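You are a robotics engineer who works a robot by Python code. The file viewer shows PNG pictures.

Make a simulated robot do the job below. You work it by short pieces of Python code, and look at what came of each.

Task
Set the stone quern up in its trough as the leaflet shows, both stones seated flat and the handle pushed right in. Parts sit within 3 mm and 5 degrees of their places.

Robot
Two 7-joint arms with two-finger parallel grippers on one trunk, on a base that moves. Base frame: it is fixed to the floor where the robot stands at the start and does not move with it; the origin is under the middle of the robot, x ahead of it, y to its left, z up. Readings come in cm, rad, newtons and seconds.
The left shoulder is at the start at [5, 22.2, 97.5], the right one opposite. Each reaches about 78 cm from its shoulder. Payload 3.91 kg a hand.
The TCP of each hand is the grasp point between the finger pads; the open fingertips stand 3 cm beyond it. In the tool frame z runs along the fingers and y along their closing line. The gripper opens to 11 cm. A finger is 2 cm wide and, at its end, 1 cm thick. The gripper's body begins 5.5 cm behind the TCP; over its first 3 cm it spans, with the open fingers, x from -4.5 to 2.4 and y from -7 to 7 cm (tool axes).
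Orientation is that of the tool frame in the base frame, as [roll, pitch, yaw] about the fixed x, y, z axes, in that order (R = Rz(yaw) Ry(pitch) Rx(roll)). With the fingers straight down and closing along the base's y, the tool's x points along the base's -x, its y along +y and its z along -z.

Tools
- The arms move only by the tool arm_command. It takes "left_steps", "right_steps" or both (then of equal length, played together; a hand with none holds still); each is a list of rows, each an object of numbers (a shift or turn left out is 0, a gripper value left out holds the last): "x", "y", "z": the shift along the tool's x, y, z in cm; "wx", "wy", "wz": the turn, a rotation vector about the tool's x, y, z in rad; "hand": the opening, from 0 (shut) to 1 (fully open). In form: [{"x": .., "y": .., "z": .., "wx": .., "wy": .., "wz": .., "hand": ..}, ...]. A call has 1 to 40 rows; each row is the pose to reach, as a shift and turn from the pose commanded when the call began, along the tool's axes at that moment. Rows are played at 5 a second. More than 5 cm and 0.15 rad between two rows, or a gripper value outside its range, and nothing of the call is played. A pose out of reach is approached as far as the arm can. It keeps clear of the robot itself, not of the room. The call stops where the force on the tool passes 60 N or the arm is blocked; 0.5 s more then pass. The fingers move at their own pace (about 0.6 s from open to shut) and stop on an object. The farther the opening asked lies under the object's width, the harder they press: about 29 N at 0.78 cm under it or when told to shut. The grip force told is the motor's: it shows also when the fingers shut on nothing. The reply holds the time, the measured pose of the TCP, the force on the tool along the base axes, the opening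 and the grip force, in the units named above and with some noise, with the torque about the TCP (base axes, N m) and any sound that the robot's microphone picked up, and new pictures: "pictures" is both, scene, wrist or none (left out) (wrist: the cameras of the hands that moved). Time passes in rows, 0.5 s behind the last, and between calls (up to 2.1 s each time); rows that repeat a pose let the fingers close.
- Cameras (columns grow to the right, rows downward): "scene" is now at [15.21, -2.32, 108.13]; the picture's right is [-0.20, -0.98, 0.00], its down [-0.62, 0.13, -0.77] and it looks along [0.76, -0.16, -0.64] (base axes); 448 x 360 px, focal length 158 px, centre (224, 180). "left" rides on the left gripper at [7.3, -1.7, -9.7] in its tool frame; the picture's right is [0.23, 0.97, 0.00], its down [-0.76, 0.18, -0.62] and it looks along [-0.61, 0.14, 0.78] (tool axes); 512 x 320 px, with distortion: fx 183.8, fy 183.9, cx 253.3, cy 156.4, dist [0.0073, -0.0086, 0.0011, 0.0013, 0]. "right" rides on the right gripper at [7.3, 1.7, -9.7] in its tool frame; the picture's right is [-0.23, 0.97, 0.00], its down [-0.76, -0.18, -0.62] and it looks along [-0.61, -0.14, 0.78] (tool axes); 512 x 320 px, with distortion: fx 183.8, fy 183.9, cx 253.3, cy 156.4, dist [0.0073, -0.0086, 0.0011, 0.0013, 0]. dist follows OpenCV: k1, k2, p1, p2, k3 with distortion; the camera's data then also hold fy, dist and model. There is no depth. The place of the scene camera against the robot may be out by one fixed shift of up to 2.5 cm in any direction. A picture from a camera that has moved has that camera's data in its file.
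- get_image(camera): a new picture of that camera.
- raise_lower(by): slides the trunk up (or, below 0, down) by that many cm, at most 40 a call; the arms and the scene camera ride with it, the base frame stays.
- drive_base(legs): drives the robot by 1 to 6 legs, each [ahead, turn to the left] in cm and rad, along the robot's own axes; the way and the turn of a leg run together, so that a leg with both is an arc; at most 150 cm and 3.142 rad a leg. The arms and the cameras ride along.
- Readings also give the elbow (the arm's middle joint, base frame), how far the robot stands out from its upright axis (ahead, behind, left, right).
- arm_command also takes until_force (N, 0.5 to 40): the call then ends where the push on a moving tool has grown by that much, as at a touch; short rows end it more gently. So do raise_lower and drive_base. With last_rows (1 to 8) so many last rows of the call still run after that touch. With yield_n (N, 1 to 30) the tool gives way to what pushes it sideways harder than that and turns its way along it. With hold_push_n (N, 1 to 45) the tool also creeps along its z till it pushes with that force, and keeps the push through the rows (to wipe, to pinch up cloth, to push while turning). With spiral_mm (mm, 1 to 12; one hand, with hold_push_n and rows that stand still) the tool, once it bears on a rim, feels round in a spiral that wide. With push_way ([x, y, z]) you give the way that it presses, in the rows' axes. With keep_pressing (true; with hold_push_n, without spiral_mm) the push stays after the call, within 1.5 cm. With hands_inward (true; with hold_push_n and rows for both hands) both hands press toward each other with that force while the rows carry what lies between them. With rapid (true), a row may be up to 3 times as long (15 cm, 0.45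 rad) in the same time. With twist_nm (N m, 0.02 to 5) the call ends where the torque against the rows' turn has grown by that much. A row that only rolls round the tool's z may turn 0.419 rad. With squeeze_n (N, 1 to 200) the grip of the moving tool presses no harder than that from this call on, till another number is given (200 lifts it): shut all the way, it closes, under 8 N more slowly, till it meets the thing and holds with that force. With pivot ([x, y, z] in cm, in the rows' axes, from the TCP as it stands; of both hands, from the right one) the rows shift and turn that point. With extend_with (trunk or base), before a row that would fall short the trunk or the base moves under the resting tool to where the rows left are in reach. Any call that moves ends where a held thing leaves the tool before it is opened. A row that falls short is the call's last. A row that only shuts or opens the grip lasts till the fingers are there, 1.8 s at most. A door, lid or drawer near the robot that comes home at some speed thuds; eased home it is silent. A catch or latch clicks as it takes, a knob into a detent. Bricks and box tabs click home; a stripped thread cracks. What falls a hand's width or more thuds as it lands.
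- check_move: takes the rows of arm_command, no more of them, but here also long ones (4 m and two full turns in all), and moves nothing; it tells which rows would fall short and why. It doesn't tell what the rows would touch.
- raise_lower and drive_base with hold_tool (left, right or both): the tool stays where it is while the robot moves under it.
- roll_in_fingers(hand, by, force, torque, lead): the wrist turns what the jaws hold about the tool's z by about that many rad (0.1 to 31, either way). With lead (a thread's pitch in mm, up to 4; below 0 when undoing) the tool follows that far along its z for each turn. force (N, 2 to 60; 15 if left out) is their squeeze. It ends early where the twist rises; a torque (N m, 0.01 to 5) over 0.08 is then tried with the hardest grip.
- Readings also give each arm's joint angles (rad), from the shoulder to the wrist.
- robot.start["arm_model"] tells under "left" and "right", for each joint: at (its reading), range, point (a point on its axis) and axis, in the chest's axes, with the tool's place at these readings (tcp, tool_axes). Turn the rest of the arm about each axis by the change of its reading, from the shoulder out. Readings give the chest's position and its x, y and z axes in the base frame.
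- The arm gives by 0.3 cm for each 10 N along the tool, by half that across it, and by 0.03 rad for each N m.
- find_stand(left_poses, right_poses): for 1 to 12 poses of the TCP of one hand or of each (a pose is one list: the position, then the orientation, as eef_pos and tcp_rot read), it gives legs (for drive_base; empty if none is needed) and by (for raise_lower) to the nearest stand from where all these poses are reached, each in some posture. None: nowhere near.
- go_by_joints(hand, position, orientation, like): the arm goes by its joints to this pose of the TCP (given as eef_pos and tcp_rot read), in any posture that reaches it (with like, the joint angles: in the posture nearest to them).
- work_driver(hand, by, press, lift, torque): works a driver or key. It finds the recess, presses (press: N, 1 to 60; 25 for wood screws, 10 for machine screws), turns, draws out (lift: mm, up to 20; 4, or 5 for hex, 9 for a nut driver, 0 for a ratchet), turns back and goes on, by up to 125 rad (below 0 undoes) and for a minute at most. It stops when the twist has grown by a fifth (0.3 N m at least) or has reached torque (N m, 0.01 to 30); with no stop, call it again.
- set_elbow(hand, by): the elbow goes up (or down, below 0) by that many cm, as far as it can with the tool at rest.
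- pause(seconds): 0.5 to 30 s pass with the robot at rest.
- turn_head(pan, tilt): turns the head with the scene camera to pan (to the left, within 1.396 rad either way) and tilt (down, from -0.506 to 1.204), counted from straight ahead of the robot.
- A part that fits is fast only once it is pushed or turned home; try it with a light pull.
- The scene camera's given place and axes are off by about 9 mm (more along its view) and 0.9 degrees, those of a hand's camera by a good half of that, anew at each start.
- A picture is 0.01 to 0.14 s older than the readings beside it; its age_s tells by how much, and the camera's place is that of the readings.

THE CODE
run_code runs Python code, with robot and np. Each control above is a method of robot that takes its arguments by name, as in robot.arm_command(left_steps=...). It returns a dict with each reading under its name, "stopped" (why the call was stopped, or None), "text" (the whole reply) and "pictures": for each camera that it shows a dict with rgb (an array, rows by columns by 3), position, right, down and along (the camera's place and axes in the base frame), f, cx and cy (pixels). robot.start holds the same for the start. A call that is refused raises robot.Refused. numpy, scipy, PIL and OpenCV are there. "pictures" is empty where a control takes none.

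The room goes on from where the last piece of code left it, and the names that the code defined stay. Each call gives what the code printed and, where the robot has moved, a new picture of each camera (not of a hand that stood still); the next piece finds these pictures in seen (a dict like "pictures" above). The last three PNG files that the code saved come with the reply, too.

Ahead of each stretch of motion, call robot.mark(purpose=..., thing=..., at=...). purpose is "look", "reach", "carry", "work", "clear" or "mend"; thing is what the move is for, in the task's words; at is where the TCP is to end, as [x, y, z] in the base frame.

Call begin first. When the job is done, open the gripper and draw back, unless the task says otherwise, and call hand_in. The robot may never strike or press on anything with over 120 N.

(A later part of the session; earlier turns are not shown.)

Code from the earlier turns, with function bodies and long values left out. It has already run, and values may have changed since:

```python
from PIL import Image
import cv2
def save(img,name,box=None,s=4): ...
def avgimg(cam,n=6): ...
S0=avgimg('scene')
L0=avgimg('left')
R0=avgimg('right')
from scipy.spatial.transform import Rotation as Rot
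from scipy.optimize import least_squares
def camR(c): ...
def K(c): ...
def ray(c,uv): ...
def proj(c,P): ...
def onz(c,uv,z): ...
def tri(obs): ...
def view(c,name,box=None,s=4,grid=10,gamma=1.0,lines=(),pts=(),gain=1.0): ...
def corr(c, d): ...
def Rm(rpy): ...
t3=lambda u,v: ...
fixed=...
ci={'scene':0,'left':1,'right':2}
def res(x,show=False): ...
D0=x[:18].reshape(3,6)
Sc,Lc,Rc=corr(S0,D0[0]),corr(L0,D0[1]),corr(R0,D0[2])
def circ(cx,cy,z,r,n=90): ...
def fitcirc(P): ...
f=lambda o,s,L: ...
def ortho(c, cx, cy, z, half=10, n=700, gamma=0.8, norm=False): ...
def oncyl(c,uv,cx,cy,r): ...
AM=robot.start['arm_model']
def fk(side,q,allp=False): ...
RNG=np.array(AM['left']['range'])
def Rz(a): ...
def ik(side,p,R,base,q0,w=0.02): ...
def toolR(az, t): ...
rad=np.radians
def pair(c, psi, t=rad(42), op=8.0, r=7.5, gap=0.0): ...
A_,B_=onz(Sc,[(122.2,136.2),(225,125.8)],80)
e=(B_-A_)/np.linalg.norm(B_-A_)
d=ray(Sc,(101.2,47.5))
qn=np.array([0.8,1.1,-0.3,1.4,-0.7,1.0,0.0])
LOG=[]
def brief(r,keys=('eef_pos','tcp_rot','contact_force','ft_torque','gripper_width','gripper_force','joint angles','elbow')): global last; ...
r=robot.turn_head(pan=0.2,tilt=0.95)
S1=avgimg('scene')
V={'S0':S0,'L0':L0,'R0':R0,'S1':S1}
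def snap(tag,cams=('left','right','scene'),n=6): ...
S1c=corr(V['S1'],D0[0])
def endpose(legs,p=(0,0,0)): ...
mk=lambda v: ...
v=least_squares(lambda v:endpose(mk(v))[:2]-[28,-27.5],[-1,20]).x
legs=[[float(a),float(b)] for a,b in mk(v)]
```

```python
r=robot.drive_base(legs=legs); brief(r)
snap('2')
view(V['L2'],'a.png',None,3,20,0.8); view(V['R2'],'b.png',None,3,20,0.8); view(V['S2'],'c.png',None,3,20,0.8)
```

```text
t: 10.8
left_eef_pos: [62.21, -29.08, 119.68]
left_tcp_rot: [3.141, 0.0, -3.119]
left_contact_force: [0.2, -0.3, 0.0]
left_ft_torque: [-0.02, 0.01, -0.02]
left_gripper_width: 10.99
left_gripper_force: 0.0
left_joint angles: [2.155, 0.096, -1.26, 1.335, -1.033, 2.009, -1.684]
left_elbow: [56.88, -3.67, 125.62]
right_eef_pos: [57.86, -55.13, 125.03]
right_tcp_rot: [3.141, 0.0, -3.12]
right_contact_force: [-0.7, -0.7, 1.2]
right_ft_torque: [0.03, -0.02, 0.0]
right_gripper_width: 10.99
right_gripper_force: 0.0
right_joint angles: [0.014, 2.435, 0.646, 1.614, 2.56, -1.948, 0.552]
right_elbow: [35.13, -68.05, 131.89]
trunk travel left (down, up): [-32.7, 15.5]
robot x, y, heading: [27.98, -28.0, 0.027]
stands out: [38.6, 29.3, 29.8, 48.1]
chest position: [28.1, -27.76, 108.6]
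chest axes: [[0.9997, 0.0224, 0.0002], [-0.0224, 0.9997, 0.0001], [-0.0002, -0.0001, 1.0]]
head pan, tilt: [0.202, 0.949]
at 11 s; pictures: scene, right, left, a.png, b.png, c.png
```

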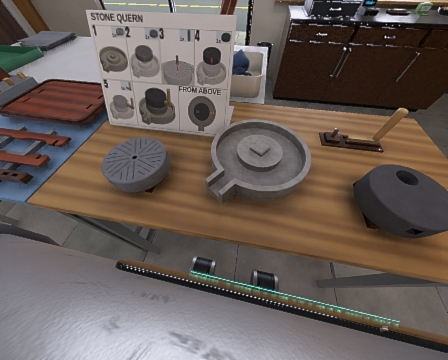

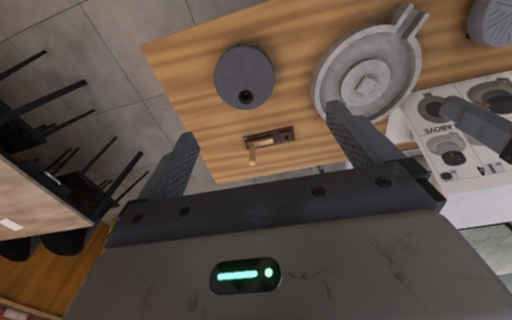

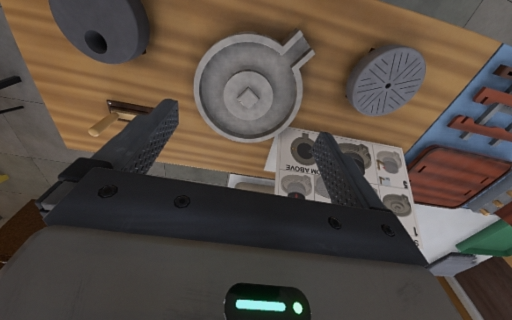

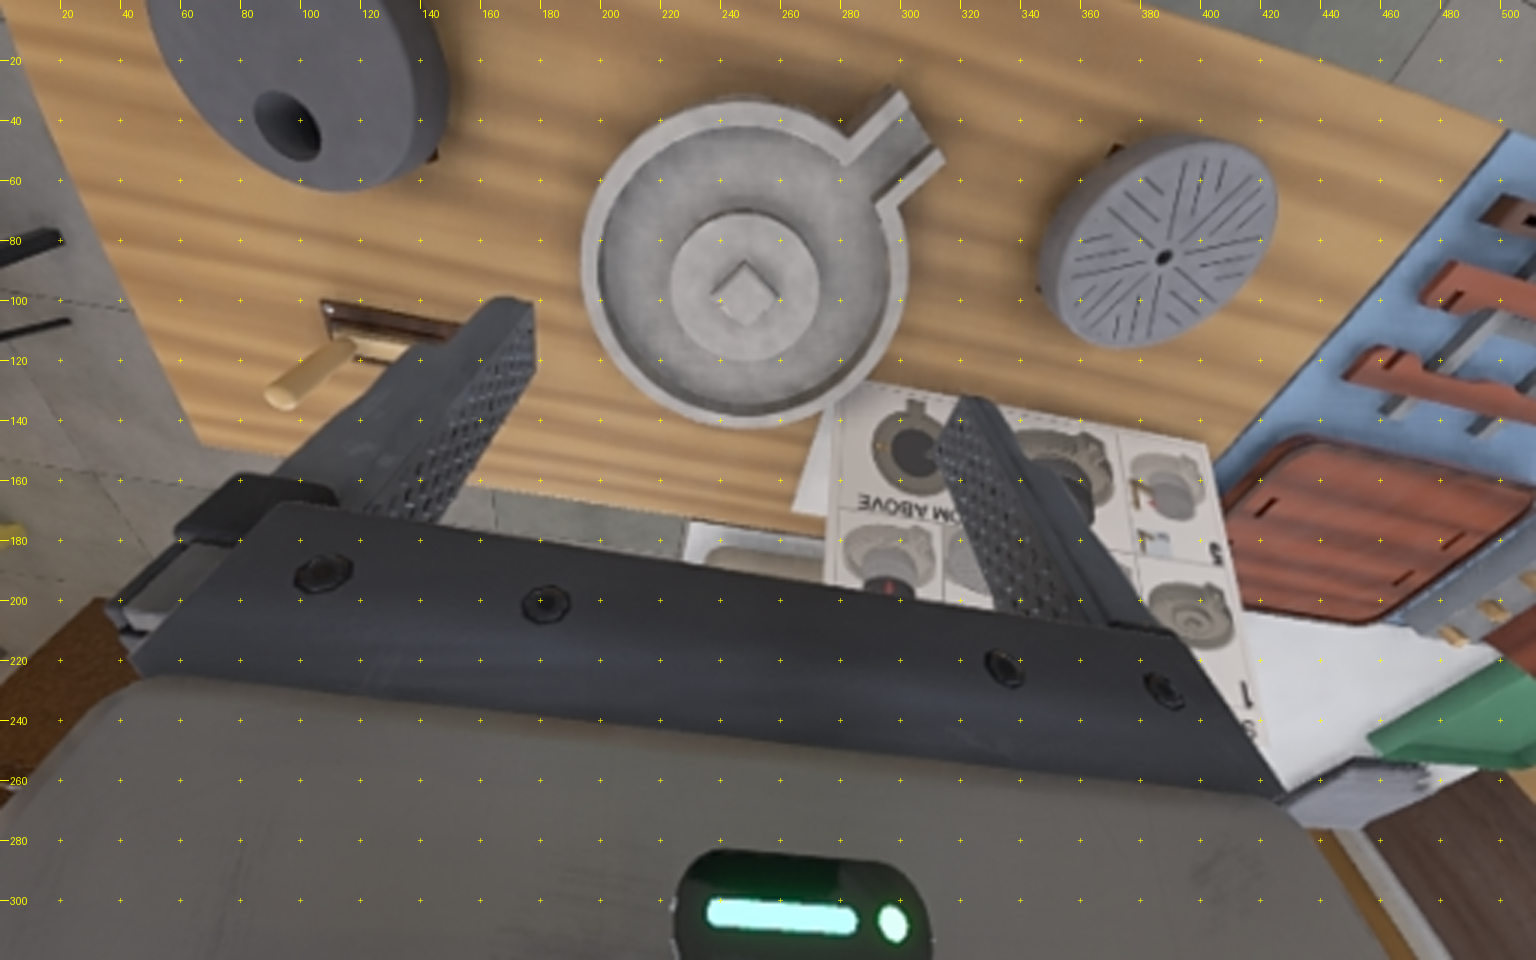

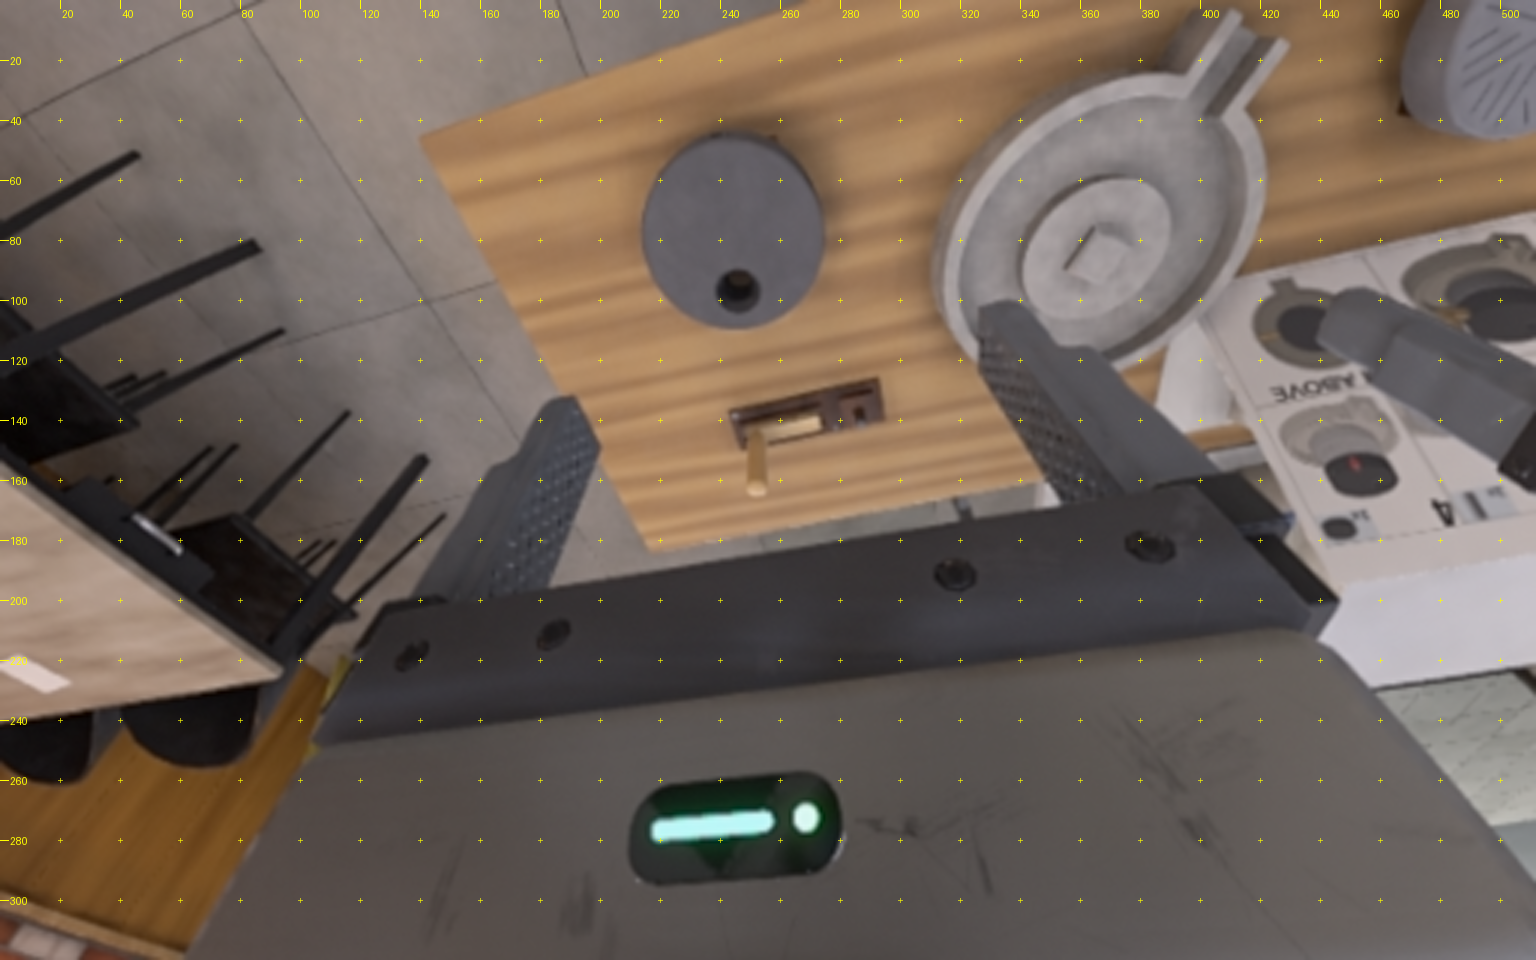

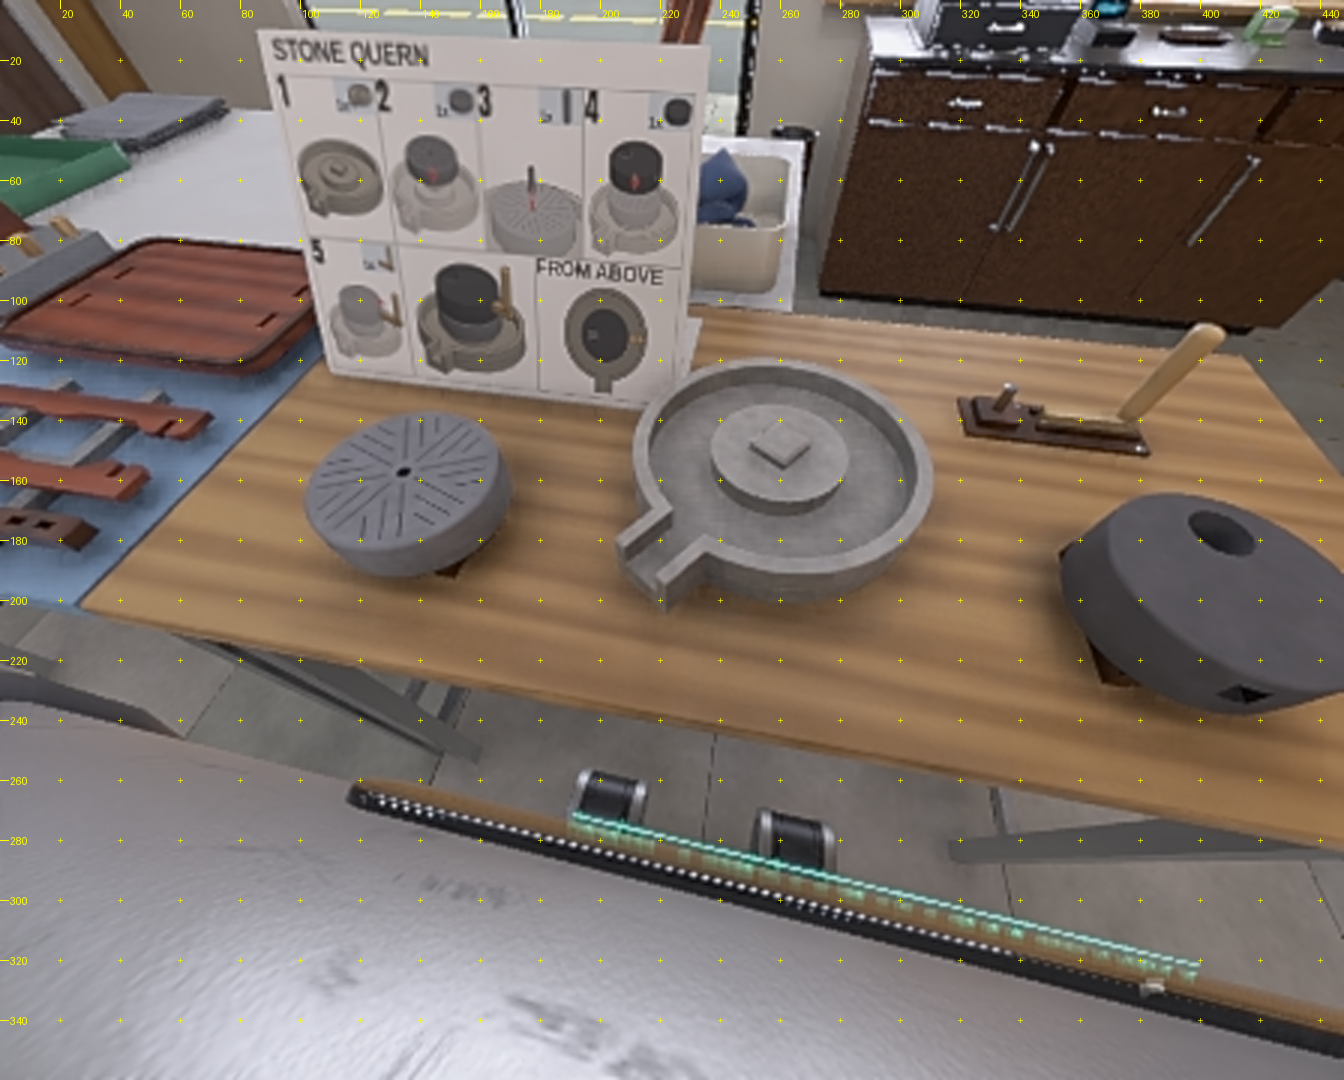

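```python
P3=lambda u,v:(u/3,v/3)
OBS={
'A':([('S0',P3(723,679)),('L0',P3(596,292)),('R0',P3(811,328)),('S1',P3(833,597))],'floor'),
'B':([('S0',P3(841,986)),('R0',P3(734,22))],'floor'),
'C':([('S0',P3(1129,877)),('R0',P3(443,133)),('S1',P3(1164,917))],'floor'),
'D':([('S0',P3(182,803)),('L0',P3(1092,381)),('R0',P3(1388,175)),('S1',P3(419,541))],'floor'),
'E':([('S0',P3(473,739)),('R0',P3(1076,258))],'floor'),
'cL':([('S0',P3(232,588)),('L0',P3(1071,415)),('R0',P3(1508,221)),('S1',P3(511,431)),('L2',P3(1506,130)),('S2',P3(81,605))],'table'),
'cR':([('S0',P3(1272,424)),('R0',P3(318,515)),('R2',P3(419,138))],'table'),
'cRF':([('L2',P3(204,444)),('R2',P3(650,551)),('S2',P3(1243,356))],'table'),
'hole':([('S0',P3(535.5,404.4)),('L0',P3(743,547)),('L1',(1243/5,70+428/5)),('L2',P3(1164,257.5)),('S2',P3(403.5,472)),('S1',P3(758,325.5))],None),
'sp1':([('S0',(239.1,136.9)),('L0',P3(520,484)),('R0',P3(959,487)),('L1',(932/5,70+334/5)),('R1',(170+846/6,100+246/6)),('L2',P3(946,159)),('R2',P3(1290,44)),('S2',P3(615,541))],None),
'sp3':([('L2',P3(899,90)),('R2',P3(1232,9)),('S2',P3(666,590))],None),
'eye':([('L2',P3(287,126)),('R2',P3(738,291)),('S2',P3(1222,533)),('L1',(111/5,70+337/5)),('R1',(170+166/6,100+509/6))],None),
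'htop':([('L2',P3(280,398)),('R2',P3(757,490)),('S2',P3(1211,332)),('S0',(275+535/12,75+138/12))],None),
}
names=list(OBS)
def res(x,show=False):
    D=x[:18].reshape(3,6); zt=x[18]; P=x[19:].reshape(-1,3); r=[]
    C={k:corr(c,D[ci[c['cam']]]) for k,c in V.items()}
    for n,p in zip(names,P):
        for k,uv in OBS[n][0]:
            e=proj(C[k],p)[0]-uv; r+=list(e/0.5)
            if show and abs(e).max()>0.9: print(n,k,e)
        if OBS[n][1]=='floor': r.append(p[2]/0.05)
        if OBS[n][1]=='table': r.append((p[2]-zt)/0.1)
    for c,T,p,uv in fixed:
        e=proj(corr(c,D[ci[c['cam']]]),T[0]+T[1]@np.array(p))[0]-uv; r+=list(e/1.5)
    r+=list(D[0,:3]/1.5)+list(D[0,3:]/0.012)+list(D[1:,:3].ravel()/0.4)+list(D[1:,3:].ravel()/0.007)
    return np.array(r)
x0=np.r_[D0.ravel(),80,np.concatenate([onz(V[OBS[n][0][1][0]],OBS[n][0][1][1],0 if OBS[n][1]=='floor' else 82) for n in names])]
sol=least_squares(res,x0,loss='soft_l1'); x=sol.x; res(x,True)
D0=x[:18].reshape(3,6); print(D0,x[18])
for n,p in zip(names,x[19:].reshape(-1,3)): print(n,p)
C={k:corr(c,D0[ci[c['cam']]]) for k,c in V.items()}
Image.fromarray(np.hstack([ortho(C['L2'],72.5,-27.5,84.3,20),ortho(C['S2'],72.5,-27.5,84.3,20)])).save('a.png')
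view(V['R2'],'b.png',(230,115,310,175),14,10,0.8); view(V['S2'],'c.png',(310,100,420,160),12,10,0.7)
```

```text
D L0 [ 2.079 -0.825]
E S0 [ 1.588 -0.931]
cL L0 [-1.558  0.763]
cL R0 [0.968 0.757]
sp3 S2 [-0.195 -1.53 ]
[[-0.519  1.808 -0.333 -0.016 -0.003  0.002]
 [-0.006  0.049  0.07  -0.012 -0.002  0.001]
 [-0.148  0.231 -0.744 -0.008 -0.005  0.004]] 79.85394639712169
A [ 80.186 -28.232   0.001]
B [ 20.348 -30.975  -0.001]
C [ 23.158 -90.86    0.002]
D [74.678 91.992  0.   ]
E [77.169 32.259 -0.002]
cL [46.319 27.209 79.85 ]
cR [ 51.523 -84.446  79.838]
cRF [106.303 -82.458  79.875]
hole [61.248  2.805 86.215]
sp1 [ 59.473 -15.978  84.683]
sp3 [ 56.378 -20.946  84.766]
eye [ 67.837 -59.441  87.67 ]
htop [ 87.057 -61.962  92.148]
at 11 s; pictures: a.png, b.png, c.png
```

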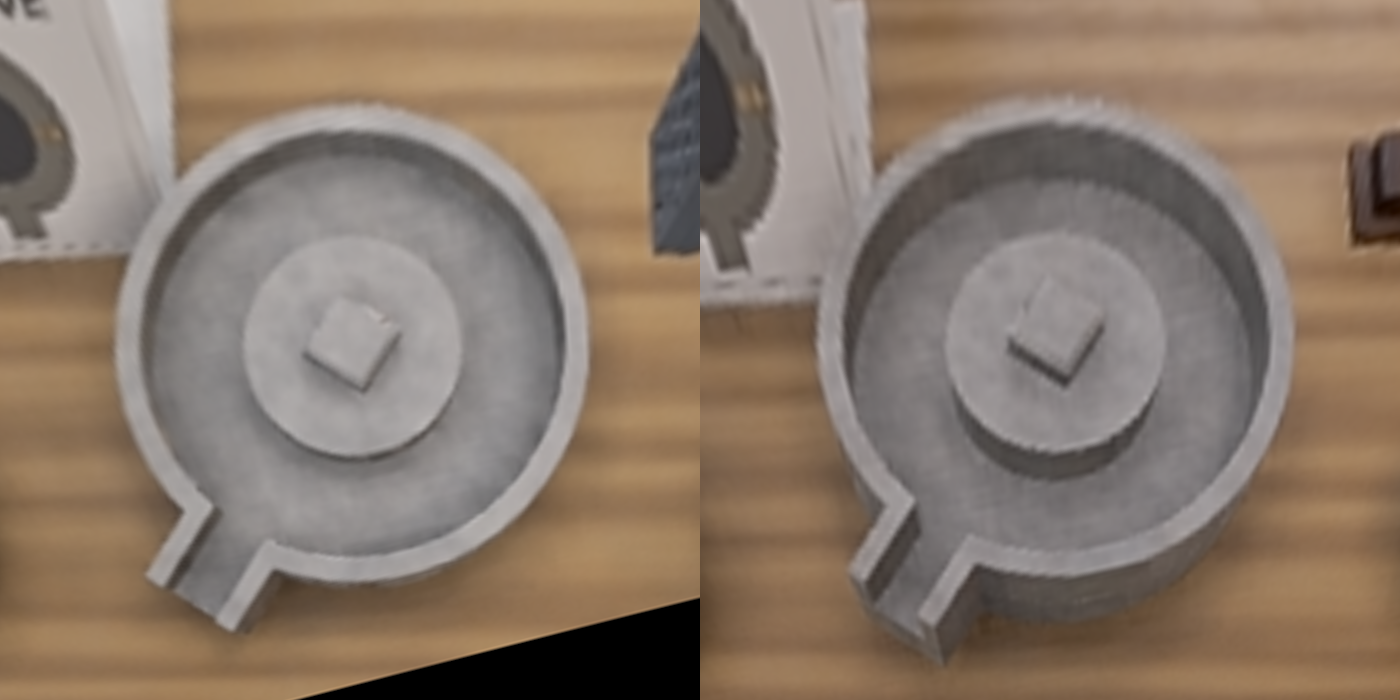

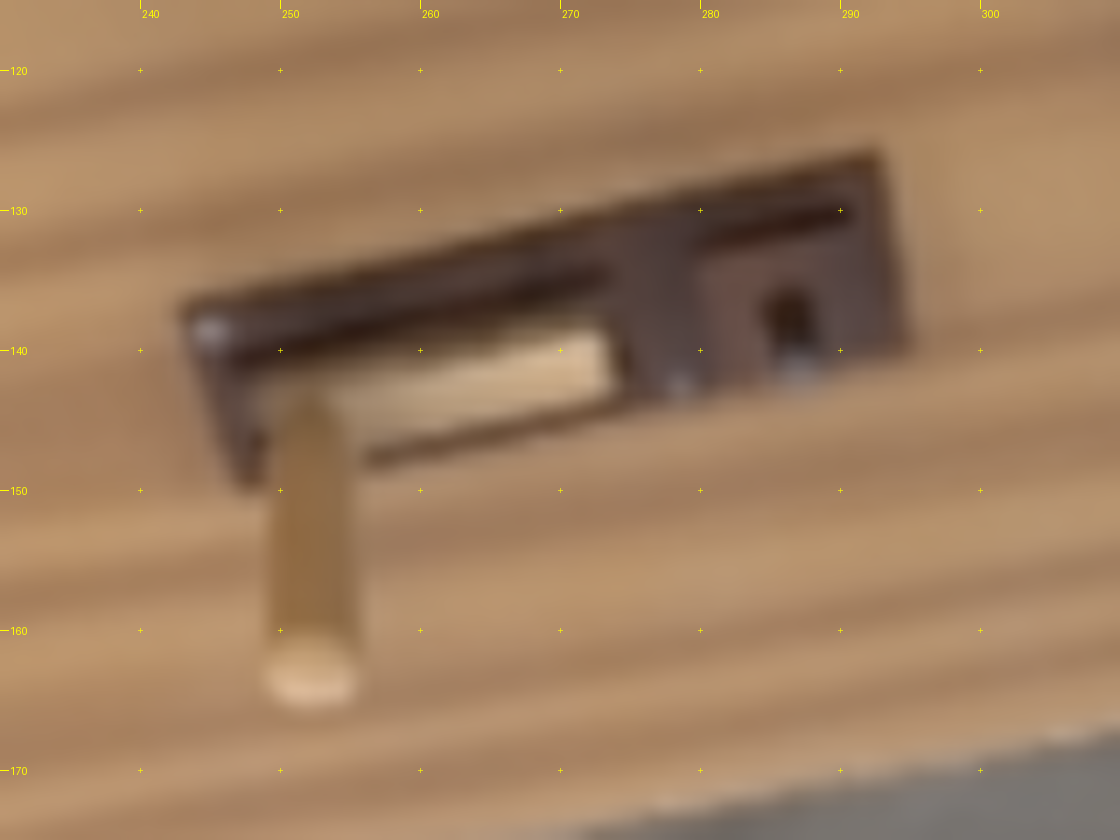

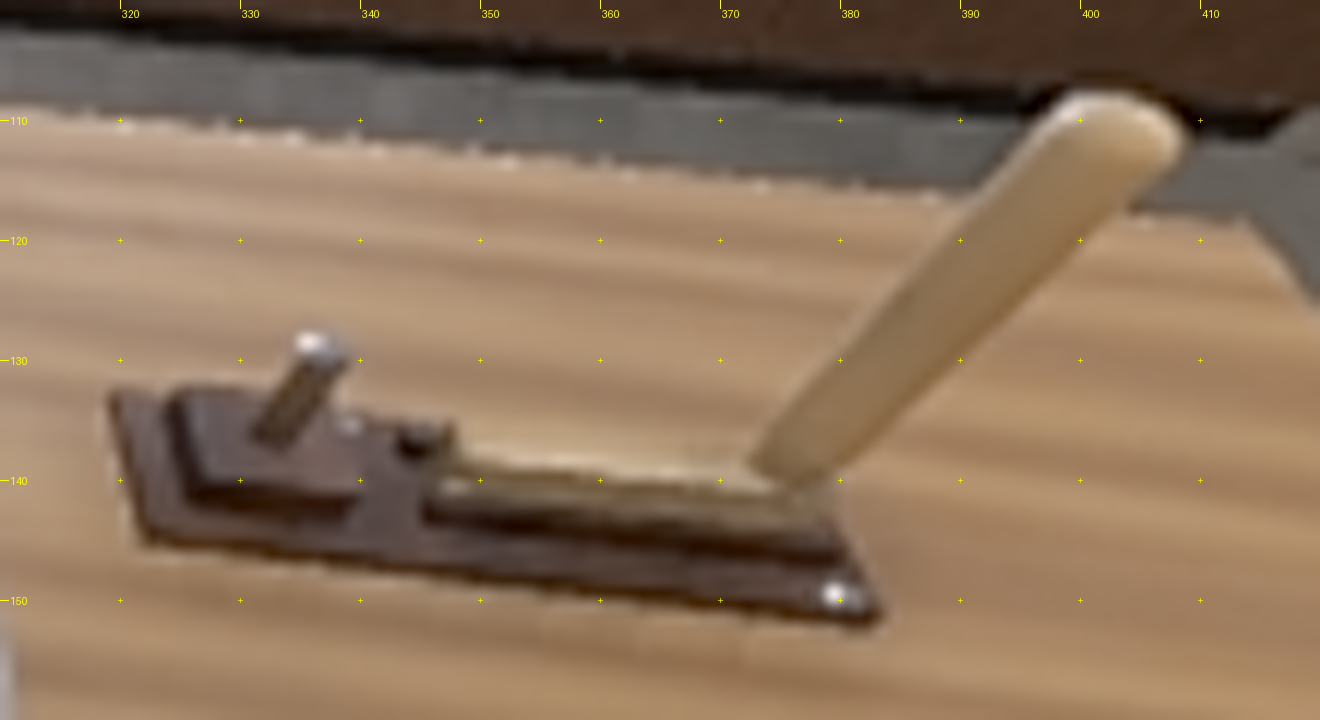

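```python
from scipy.ndimage import map_coordinates
from scipy.sparse import lil_matrix
for k in ('S0','L0','R0'): V[k]['reading']=robot.start
def tcp(r,side): return np.array(r[side+'_eef_pos'],float),Rm(r[side+'_tcp_rot'])
PR={}; PRI={}
def par(n,v,mean=None,sd=None):
    PR[n]=np.atleast_1d(np.array(v,float))
    PRI[n]=(PR[n].copy() if mean is None else np.atleast_1d(np.array(mean,float))+0*PR[n], np.atleast_1d(np.array(5.0 if sd is None else sd,float))+0*PR[n])
for cam in ci:
    par('cam_'+cam,D0[ci[cam]],0,[1.5]*3+[.012]*3 if cam=='scene' else [.35,.35,.6]+[.007]*3)
    par('pp_'+cam,[0,0,0],0,[.5,.5,.002])
par('drift',[0,0,0],0,[.4,.4,.005])
LEV=[5,5,5,.5,1e-4,1e-4]
par('trough',[72.7,-27.7,84.75,rad(148.5),0,0],sd=LEV); par('trough_s',[13.4,12.0,6.2,-0.5,3.0,2.0,17.3])
par('bed0',[61.25,2.8,86.2,rad(-16.6),0,0],sd=LEV); par('bed_s',[7.5,.55])
par('run0',[63.3,-58.6,87.7,rad(170),0,0],sd=LEV); par('run_s',[7.5,4.5,1.9])
par('table',[48.9,-28.6,79.85,rad(2.67),0,0],sd=LEV); par('table_s',[55.9,55.0])
PRI['table'][1][1]=1e-3
def camof(k,P=None):
    P=P or PR; c=V[k]; q=corr(c,P['cam_'+c['cam']]); q=corr(q,P['v_'+k]) if 'v_'+k in P else q
    pp=P['pp_'+c['cam']]; q['cx']=c['cx']+pp[0]; q['cy']=c['cy']+pp[1]; q['fy']=c.get('fy',c['f'])*(1+pp[2]); q['f']=c['f']*(1+pp[2])
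    if k[1:] in ('0','1'):
        d=P['drift']; R=Rz(d[2]); q['position']=R@q['position']+[d[0],d[1],0]
        for a in ('right','down','along'): q[a]=R@q[a]
    return q
def pose(p): return p[:3],Rot.from_rotvec([p[4],p[5],0]).as_matrix()@Rz(p[3])
def arc(r,z,t,cx=0): return np.c_[cx+r*np.cos(t),r*np.sin(t),z+0*t]
def seg(a,b,t): return np.array(a,float)+t[:,None]*(np.array(b,float)-a)
CURV={'trough':{'out':(lambda s,t:arc(s[0],0,t),np.linspace(.35,2*np.pi-.35,70),'e'),'in':(lambda s,t:arc(s[1],0,t),np.linspace(.35,2*np.pi-.35,70),'e'),
  'ped':(lambda s,t:arc(s[2],s[3],t),np.linspace(0,2*np.pi,50,endpoint=False),'e'),
  **{'sp%d%d'%(i,g):((lambda s,t,i=i,g=g:seg((13.7,g*s[i],0),(16.7,g*s[i],0),t)),np.linspace(0,1,7),'e') for i in (4,5) for g in (1,-1)}},
 'bed':{'top':(lambda s,t:arc(s[0],0,t),np.linspace(0,2*np.pi,64,endpoint=False),'e'),
  **{'g%d'%i:((lambda s,t,i=i:seg((2,0,0),(6.3,0,0),t)@Rz(i*np.pi/4).T),np.linspace(0,1,8),'l') for i in range(8)}},
 'run':{'top':(lambda s,t:arc(s[0],0,t),np.linspace(0,2*np.pi,64,endpoint=False),'e'),'eye':(lambda s,t:arc(s[2],0,t,-s[1]),np.linspace(0,2*np.pi,24,endpoint=False),'e')},
 'table':{'back':(lambda s,t:seg((s[1],-50,0),(s[1],8,0),t),np.linspace(0,1,20),'e'),'right':(lambda s,t:seg((3,-s[0],0),(52,-s[0],0),t),np.linspace(0,1,20),'e')}}
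kind=lambda o:'bed' if o.startswith('bed') else 'run' if o.startswith('run') else 'trough' if o.startswith('trough') else o
def curve(o,cn,t,P=None):
    P=P or PR; p,R=pose(P[o]); return CURV[kind(o)][cn][0](P[kind(o)+'_s'],t)@R.T+p
def hidden(k,X,o):
    c=camof(k); r=V[k]['reading']; d=c['position']-X; L=np.linalg.norm(d,axis=1); ts=np.linspace(0,1,260)[None,:,None]
    Q=X[:,None]+d[:,None]*ts; h=np.zeros(Q.shape[:2],bool)
    for side in ('left','right'):
        p,R=tcp(r,side); q=(Q-p)@R; w=r[side+'_gripper_width']/2; ay=abs(q[...,1]); own=side==V[k]['cam']; m=.3 if own else .8
        h|=(abs(q[...,0])<1+m)&(ay>w-m)&(ay<w+1+m)&(q[...,2]<3+m)&(q[...,2]>-6)
        h|=(abs(q[...,0])<1.1+m)&(ay>w-m)&(ay<w+1.7+m)&(q[...,2]<.6+m)&(q[...,2]>-6)
        h|=(q[...,0]>-4.5-m)&(q[...,0]<2.4+m)&(ay<7+m)&(q[...,2]<-5.2+m)&(q[...,2]>-26)
        if not own: h|=(q[...,0]>0)&(q[...,0]<10)&(ay<5)&(q[...,2]<-7)&(q[...,2]>-16)
    for o2 in V[k]['objs']:
        if kind(o2) in('bed','run') and o2!=o:
            p,R=pose(PR[o2]); q=(Q-p)@R; h|=(np.hypot(q[...,0],q[...,1])<8.0)&(q[...,2]<.4)&(q[...,2]>(-4.6 if kind(o2)=='bed' else -6.2))
    return h.any(1)
EDG={}
def extract(k,w=2.5,thr=4):
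    c=camof(k); img=V[k]['f32']; H,W=img.shape[:2]; out=[]
    for o in V[k]['objs']:
        for cn,(fn,t,ty) in CURV[kind(o)].items():
            X=curve(o,cn,t); ok=((X-c['position'])@c['along']>0.45*np.linalg.norm(X-c['position'],axis=1))
            uv=proj(c,X); tg=proj(c,curve(o,cn,t+1e-3))-uv; tg/=np.linalg.norm(tg,axis=1,keepdims=True); n=np.c_[-tg[:,1],tg[:,0]]
            ok&=(uv[:,0]>5)&(uv[:,0]<W-5)&(uv[:,1]>5)&(uv[:,1]<H-5)
            if not ok.any(): continue
            ok&=~hidden(k,X,o)
            s=np.arange(-w-1,w+1.01,.125); prof=0
            for a in (-1,0,1):
                Q=uv[:,None]+n[:,None]*s[None,:,None]+a*tg[:,None]-.5
                prof=prof+cv2.remap(img.astype(np.float32),Q[...,0].astype(np.float32),Q[...,1].astype(np.float32),cv2.INTER_CUBIC)/3
            if ty=='e': g=np.linalg.norm(prof[:,12:-4]-prof[:,4:-12],axis=2)/1.7
            else: m=prof.mean(2); g=(m[:,16:]+m[:,:-16])/2-m[:,8:-8]
            i=g.argmax(1); gm=g.max(1); ok&=(gm>thr)&(i>0)&(i<g.shape[1]-1)
            if ok.any(): out.append((o,cn,t[ok],(uv+n*s[8:-8][i][:,None])[ok],n[ok]))
    EDG[k]=out
PTS={}  # view -> list of (point function of P, uv, sd)
def addview(k,objs):
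    V[k]['objs']=list(objs); par('v_'+k,np.zeros(6),0,[.06]*3+[.0012]*3); PTS.setdefault(k,[])
def vres(k,P):
    c=camof(k,P); r=[np.zeros(0)]
    for o,cn,t,uv,n in EDG[k]: r.append(((proj(c,curve(o,cn,t,P))-uv)*n).sum(1)/0.5)
    for fn,uv,sd in PTS[k]: r.append((proj(c,fn(P))[0]-uv)/sd)
    return np.concatenate(r)
def solve(views,free,iters=4):
    idx={}; n=0
    for f_ in free: idx[f_]=slice(n,n+len(PR[f_])); n+=len(PR[f_])
    for it in range(iters):
        Hh=np.zeros((n,n)); g=np.zeros(n)
        for f_ in free:
            m,sd=PRI[f_]; s=idx[f_]; Hh[s,s]+=np.diag(1/sd**2); g[s]+=(PR[f_]-m)/sd**2
        for k in views:
            r0=vres(k,PR); J=np.zeros((len(r0),n)); cam=V[k]['cam']
            rel=['cam_'+cam,'pp_'+cam,'v_'+k,'drift']+V[k]['objs']+[kind(o)+'_s' for o in V[k]['objs']]+V[k].get('extra',[])
            for f_ in set(rel)&set(free):
                for j in range(len(PR[f_])):
                    PR[f_][j]+=1e-5; J[:,idx[f_].start+j]=(vres(k,PR)-r0)/1e-5; PR[f_][j]-=1e-5
            ne=len(r0)-2*len(PTS[k]); w=np.r_[0.5/(1+(r0[:ne]/0.8)**2),1/(1+(r0[ne:]/2.5)**2)]
            Hh+=J.T@(J*w[:,None]); g+=J.T@(w*r0)
        dx=-np.linalg.solve(Hh,g)
        for f_ in free: PR[f_]+=dx[idx[f_]]
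    sd=np.sqrt(np.diag(np.linalg.inv(Hh))); return {f_:sd[idx[f_]] for f_ in free}
def show(k,name,box=None,s=3,gamma=.8,extra=(),model=True):
    Ls=[curve(o,cn,CURV[kind(o)][cn][1]) for o in V[k]['objs'] for cn in CURV[kind(o)]] if model else []
    view(camof(k),name,box,s,20,gamma,Ls+list(extra),[p for e in EDG.get(k,[]) for p in e[3]] if model else ())
for k in V: addview(k,['trough','bed0','run0','table'])
for n_,p in zip(names,x[19:].reshape(-1,3)):
    if n_ in 'ABCDE':
        par('p'+n_,p[:2],sd=20)
        for k,uv in OBS[n_][0]: PTS[k].append((lambda P,n_=n_:np.r_[P['p'+n_],0],np.array(uv),.6)); V[k].setdefault('extra',[]).append('p'+n_)
for k,uv in OBS['hole'][0]: PTS[k].append((lambda P:P['bed0'][:3],np.array(uv),.3))
for c,T,p,uv in fixed: PTS[c['cam'][0].upper()+'2' if c['cam']!='scene' else 'S0'].append(((lambda P,p=p,T=(tcp(last,c['cam']) if c['cam']!='scene' else T):T[0]+T[1]@np.array(p)),np.array(uv),1.5 if c['cam']!='scene' else 4))
import time; t0=time.time()
for w in (2.5,1.5):
    for k in V: extract(k,w)
    sd=solve(list(V),list(PR),3)
for n_ in PR:
    if not n_.startswith(('v_','pA','pB','pC','pD','pE')): print(n_,PR[n_],sd[n_])
print(time.time()-t0,{k:round(float(np.median(abs(vres(k,PR)))*.5),2) for k in V})
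show('L2','a.png',(40,0,440,170),4); show('R2','b.png',(200,0,512,150),5); show('S2','c.png',(90,110,448,250),4)
```

```text
cam_scene [-0.639  2.2   -0.372 -0.016 -0.004 -0.002] [0.127 0.116 0.137 0.002 0.002 0.002]
pp_scene [-0.154 -0.308  0.   ] [0.328 0.393 0.002]
cam_left [ 0.032  0.123  0.24  -0.002  0.002 -0.004] [0.083 0.083 0.129 0.003 0.002 0.002]
pp_left [ 0.323 -0.157 -0.   ] [0.346 0.414 0.002]
cam_right [-0.354  0.286 -0.624 -0.002 -0.002 -0.001] [0.091 0.09  0.138 0.002 0.002 0.002]
pp_right [ 0.167 -0.092  0.   ] [0.373 0.428 0.002]
drift [-0.205 -0.205  0.001] [0.142 0.131 0.001]
trough [ 72.39  -27.657  84.395   2.582  -0.     -0.   ] [0.107 0.092 0.159 0.003 0.    0.   ]
trough_s [13.443 12.055  6.223 -0.241  2.96   1.745 17.3  ] [0.042 0.039 0.025 0.029 0.023 0.022 5.   ]
bed0 [60.782  2.842 85.817 -0.298 -0.    -0.   ] [0.138 0.148 0.16  0.004 0.    0.   ]
bed_s [7.742 0.55 ] [0.03 5.  ]
run0 [ 63.887 -59.12   87.003   2.988  -0.     -0.   ] [0.105 0.093 0.157 0.009 0.    0.   ]
run_s [7.737 4.138 2.013] [0.027 0.039 0.019]
table [ 48.651 -28.6    79.707   0.05    0.      0.   ] [3.515 0.001 0.207 0.004 0.    0.   ]
table_s [56.38  54.676] [0.269 3.512]
4.166128635406494 {'S0': 0.19, 'L0': 0.14, 'R0': 0.12, 'S1': 0.12, 'L1': 0.13, 'R1': 0.09, 'L2': 0.11, 'R2': 0.12, 'S2': 0.12}
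at 11 s; pictures: a.png, b.png, c.png
```

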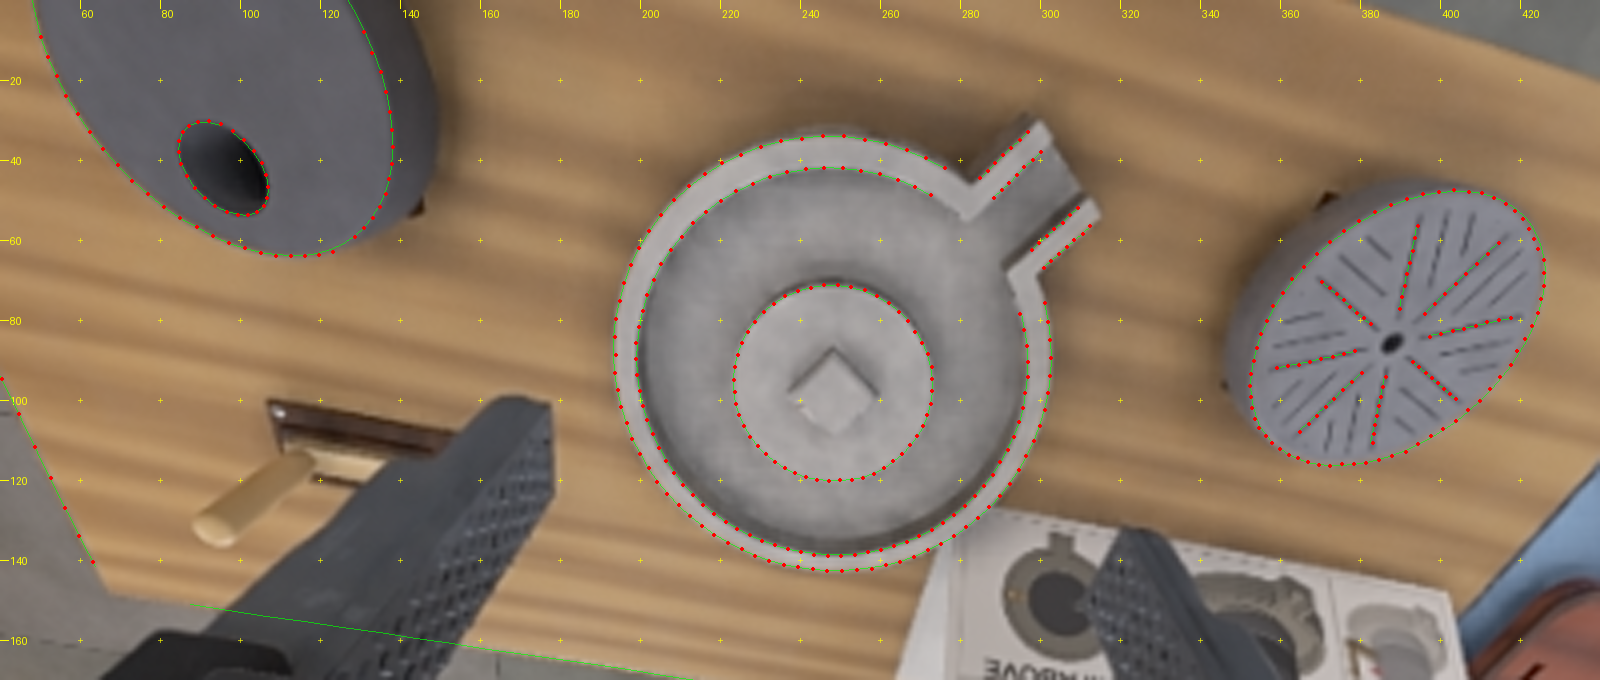

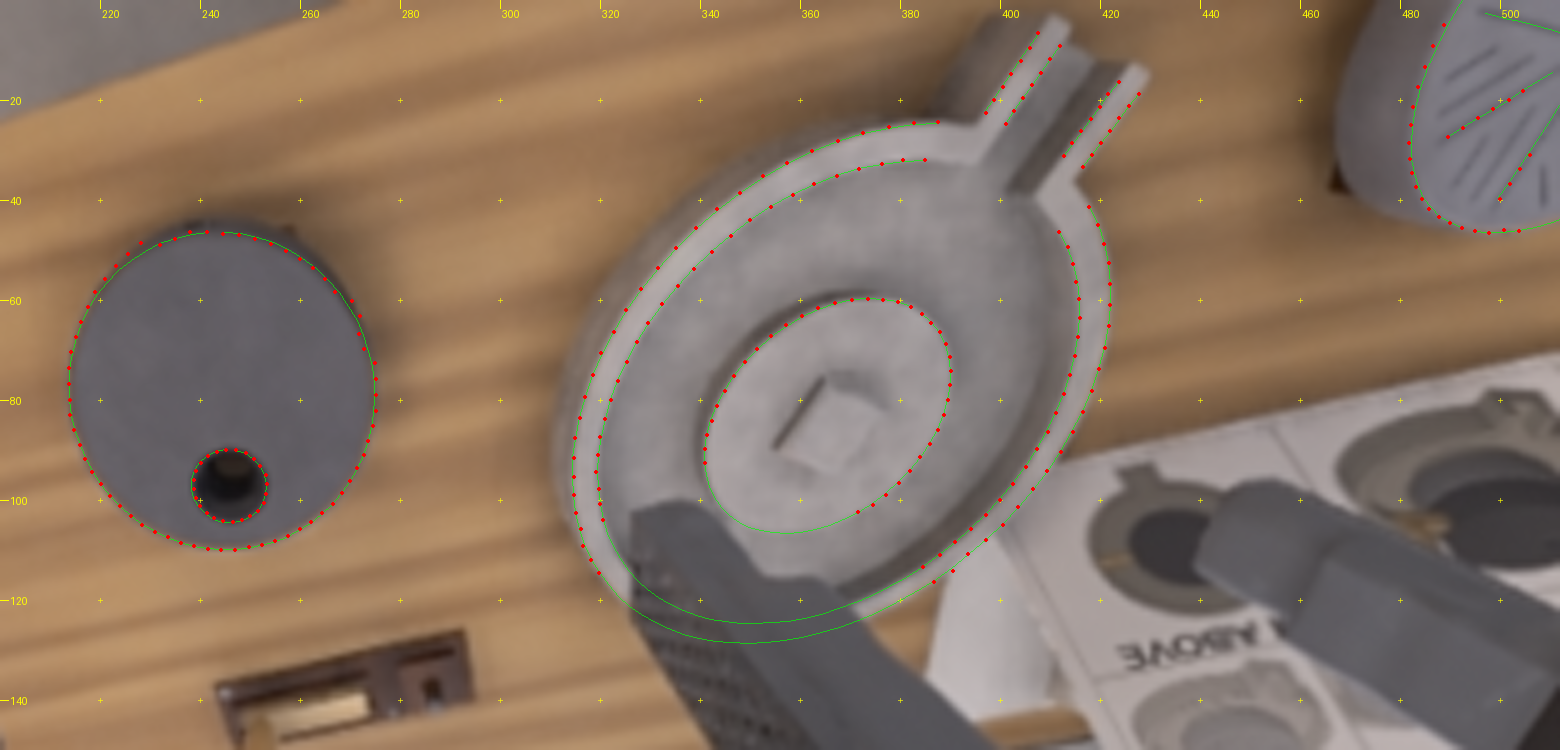

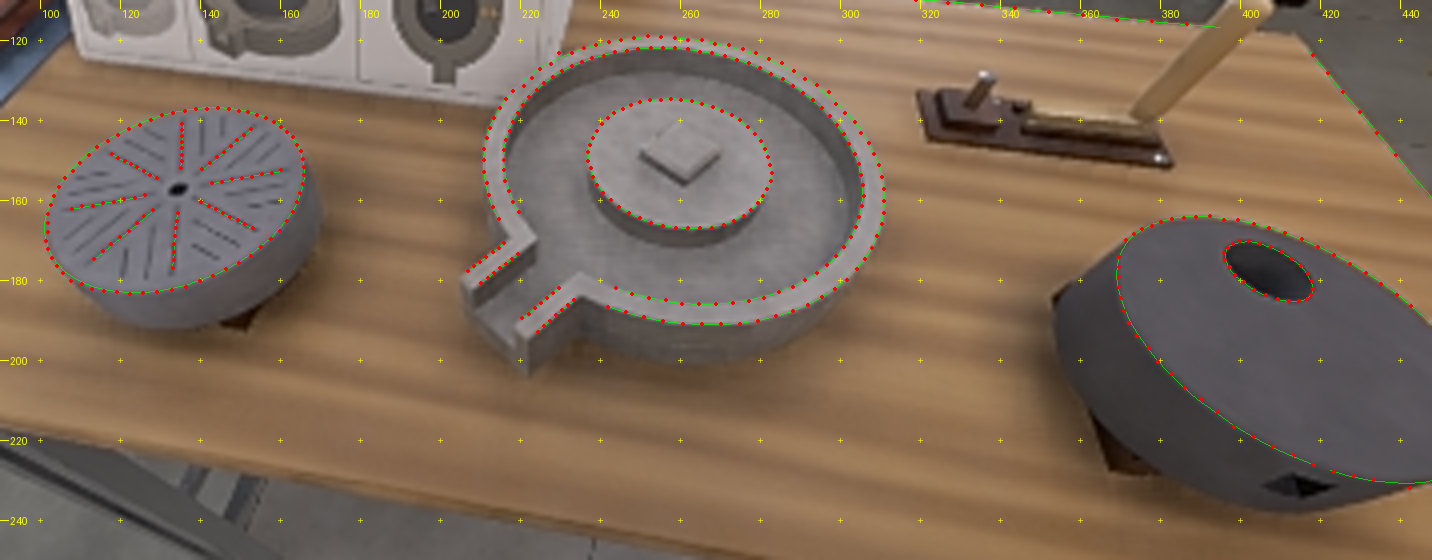

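```python
c=camof('S2')
print('bed bottom',[oncyl(c,uv,*PR['bed0'][:2],7.78) for uv in f((90,110),4,[(170,327),(230,316),(290,276)])])
print('run bottom',[oncyl(c,uv,*PR['run0'][:2],7.78) for uv in f((90,110),4,[(1110,424),(1200,490),(1290,513)])])
print('socket',[oncyl(c,uv,*PR['run0'][:2],7.78) for uv in f((90,110),4,[(1262,487),(1293,473),(1337,486),(1303,499)])])
c=camof('S0')
print('bed bottom',[oncyl(c,uv,*PR['bed0'][:2],7.78) for uv in f((140,115),14,[(400,630),(600,632),(780,578)])])
print('run bottom',[oncyl(c,uv,*PR['run0'][:2],7.78) for uv in f((275,75),12,[(600,665),(720,715),(880,738)])])
print('socket',[oncyl(c,uv,*PR['run0'][:2],7.78) for uv in f((275,75),12,[(1005,598),(1062,595),(1030,655),(975,660)])])
from scipy.spatial.transform import Slerp
CMD={s:tcp(last,s) for s in ('left','right')}
def torows(start,poses,hands=None):
    p0,R0_=start; rows=[]
    for i,(p,R) in enumerate(poses):
        d=R0_.T@(p-p0); w=Rot.from_matrix(R0_.T@R).as_rotvec()
        row=dict(zip(('x','y','z','wx','wy','wz'),[float(v) for v in np.r_[d,w]]))
        if hands is not None and hands[i] is not None: row['hand']=float(hands[i])
        rows.append(row)
    return rows
def ease(n,a=0.25):
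    t=np.arange(1,n+1)/n; v=1/(1-a)
    return np.where(t<a,v*t*t/2/a,np.where(t>1-a,1-v*(1-t)**2/2/a,v*(t-a/2)))
def bez(P,u):
    P=[np.array(p,float) for p in P]
    while len(P)>1: P=[a*(1-u)+b*u for a,b in zip(P[:-1],P[1:])]
    return P[0]
def path(start,end,n,via=(),rspan=(0,1)):
    sl=Slerp([0,1],Rot.from_matrix([start[1],end[1]]))
    return [(bez([start[0],*via,end[0]],u),sl(np.clip((u-rspan[0])/(rspan[1]-rspan[0]),0,1)).as_matrix()) for u in ease(n)]
def basenow(): 
    a=np.array(last['chest axes'])[0]; return (*last['chest position'],np.arctan2(a[1],a[0]))
def rpy(R): return [float(v) for v in Rot.from_matrix(R).as_euler('xyz')]
TILT=rad(42); RS=7.78; PSI0=rad(12)
pre=pair((60.8,2.85,89.5),PSI0,TILT,8.0,RS,gap=3.0)
pl=path(CMD['left'],pre['left'],20,via=[(58,8,116)])
print(robot.check_move(left_steps=torows(CMD['left'],pl))['text'])
pr=path(CMD['right'],pre['right'],20,via=[(66,-30,108)])
print(robot.check_move(right_steps=torows(CMD['right'],pr))['text'])
b=basenow(); q0=np.array(last['right_joint angles'])
for tgt in [(np.array([66,-17,99.]),pre['right'][1]),(np.array([66,-26,101.]),pre['right'][1])]:
    q1,err,P=ik('right',*tgt,b,np.array([1.2,.8,-1.2,1.6,-1.2,1.0,-.5])); print(q1,err,P[3],P[5])
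    for u in np.linspace(0,1,9):
        p,R,P=fk('right',q0+(q1-q0)*u,True); T=lambda p:(Rz(b[3])@p+b[:3]).round(0); print(T(p),T(P[3]),T(P[5]))
```

```text
bed bottom [(np.float64(194.65784635546322), np.float64(82.06791704573817)), (np.float64(220.43191599136753), np.float64(81.9248309193577)), (np.float64(252.25596082375245), np.float64(82.05310143436151))]
run bottom [(np.float64(126.34300354031922), np.float64(82.26500961362294)), (np.float64(160.88461490459224), np.float64(82.05943065760295)), (np.float64(190.0616367451823), np.float64(82.17866741808328))]
socket [(np.float64(168.32515821162448), np.float64(84.19980818586131)), (np.float64(166.60123483602575), np.float64(86.02540737859788)), (np.float64(179.34723518183472), np.float64(86.01150637411567)), (np.float64(181.36108041137467), np.float64(84.12978754888402))]
bed bottom [(np.float64(154.40242769078796), np.float64(81.80625064690553)), (np.float64(184.44702104251823), np.float64(81.71264583672789)), (np.float64(213.8250479672211), np.float64(81.7378455789417))]
run bottom [(np.float64(95.46895147507084), np.float64(81.6908539532147)), (np.float64(125.13252138646455), np.float64(81.53939510400566)), (np.float64(156.07637045730058), np.float64(81.69509086915942))]
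socket [(np.float64(165.39555305798388), np.float64(86.00010395693039)), (np.float64(177.52234424191573), np.float64(86.05228996124706)), (np.float64(178.18786862878238), np.float64(84.28693779596415)), (np.float64(166.33948626843593), np.float64(84.18258014446783))]
left hand would fall short: row 2, 3, 4, 5, 6, 7, 8, 9, 10, 11, 12, 13, 14, 15, 16, 17, 18, 19, 20 (row 2: the arm would meet the robot's body; short by 0.7 cm and 0.017 rad; another posture of the arm reaches the last pose; with extend_with the robot looks for a place from which the rows are in reach)
right hand would fall short: row 10, 11, 12, 13, 14, 15, 16, 17, 18, 19, 20 (row 10: the arm would meet the other arm; short by 2.4 cm and 0.07 rad; another posture of the arm reaches the last pose; with extend_with the robot looks for a place from which the rows are in reach)
[ 1.415  0.362 -1.285  1.767 -1.343  1.047 -0.436] 1.0898817308828971e-05 [ 62.041 -57.966 104.729] [ 68.936 -30.812 111.713]
[ 58. -55. 125.] [ 35. -68. 132.] [ 58. -55. 144.]
[ 66. -68. 124.] [ 33. -74. 126.] [ 57. -67. 140.]
[ 72. -80. 122.] [ 32. -78. 119.] [ 57. -75. 133.]
[ 78. -84. 120.] [ 35. -80. 112.] [ 61. -78. 124.]
[ 84. -78. 119.] [ 39. -79. 106.] [ 66. -75. 117.]
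[ 88. -62. 119.] [ 46. -76. 101.] [ 71. -67. 112.]
[ 84. -41. 117.] [ 52. -71. 100.] [ 74. -56. 111.]
[ 74. -24. 110.] [ 58. -65. 101.] [ 74. -43. 111.]
[ 66. -17.  99.] [ 62. -58. 105.] [ 69. -31. 112.]
[ 1.393  0.632 -1.182  1.91  -1.203  1.149 -0.538] 5.678590242522806e-06 [ 58.805 -65.375 104.907] [ 68.936 -39.812 113.713]
[ 58. -55. 125.] [ 35. -68. 132.] [ 58. -55. 144.]
[ 66. -67. 125.] [ 33. -73. 127.] [ 57. -66. 141.]
[ 72. -77. 124.] [ 32. -77. 121.] [ 57. -73. 135.]
[ 77. -82. 124.] [ 33. -79. 114.] [ 59. -76. 128.]
[ 81. -77. 124.] [ 37. -80. 109.] [ 63. -75. 121.]
[ 83. -63. 124.] [ 42. -78. 104.] [ 67. -70. 116.]
[ 79. -45. 120.] [ 48. -75. 102.] [ 70. -61. 114.]
[ 72. -31. 112.] [ 54. -71. 103.] [ 71. -50. 113.]
[ 66. -26. 101.] [ 59. -65. 105.] [ 69. -40. 114.]
at 11 s; pictures: scene
```

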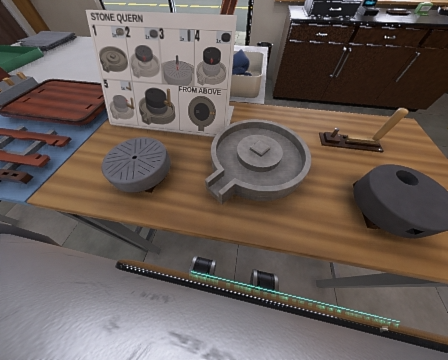

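```python
for via,rs in [([(72,-15,113),(58,16,108)],(0.1,1)),([(76,-20,110),(58,16,108)],(0.15,1)),([(68,-10,112),(58,16,106)],(0.0,0.95))]:
    pl=path(CMD['left'],pre['left'],24,via=via,rspan=rs)
    print(robot.check_move(left_steps=torows(CMD['left'],pl))['text'])
r=robot.check_move(left_steps=torows(CMD['left'],pl)); print(r)
```

```text
every row is in reach
every row is in reach
every row is in reach
{'stopped': None, 'text': 'every row is in reach', 'every row is in reach': '', 'pictures': {}}
at 11 s; pictures: scene
```

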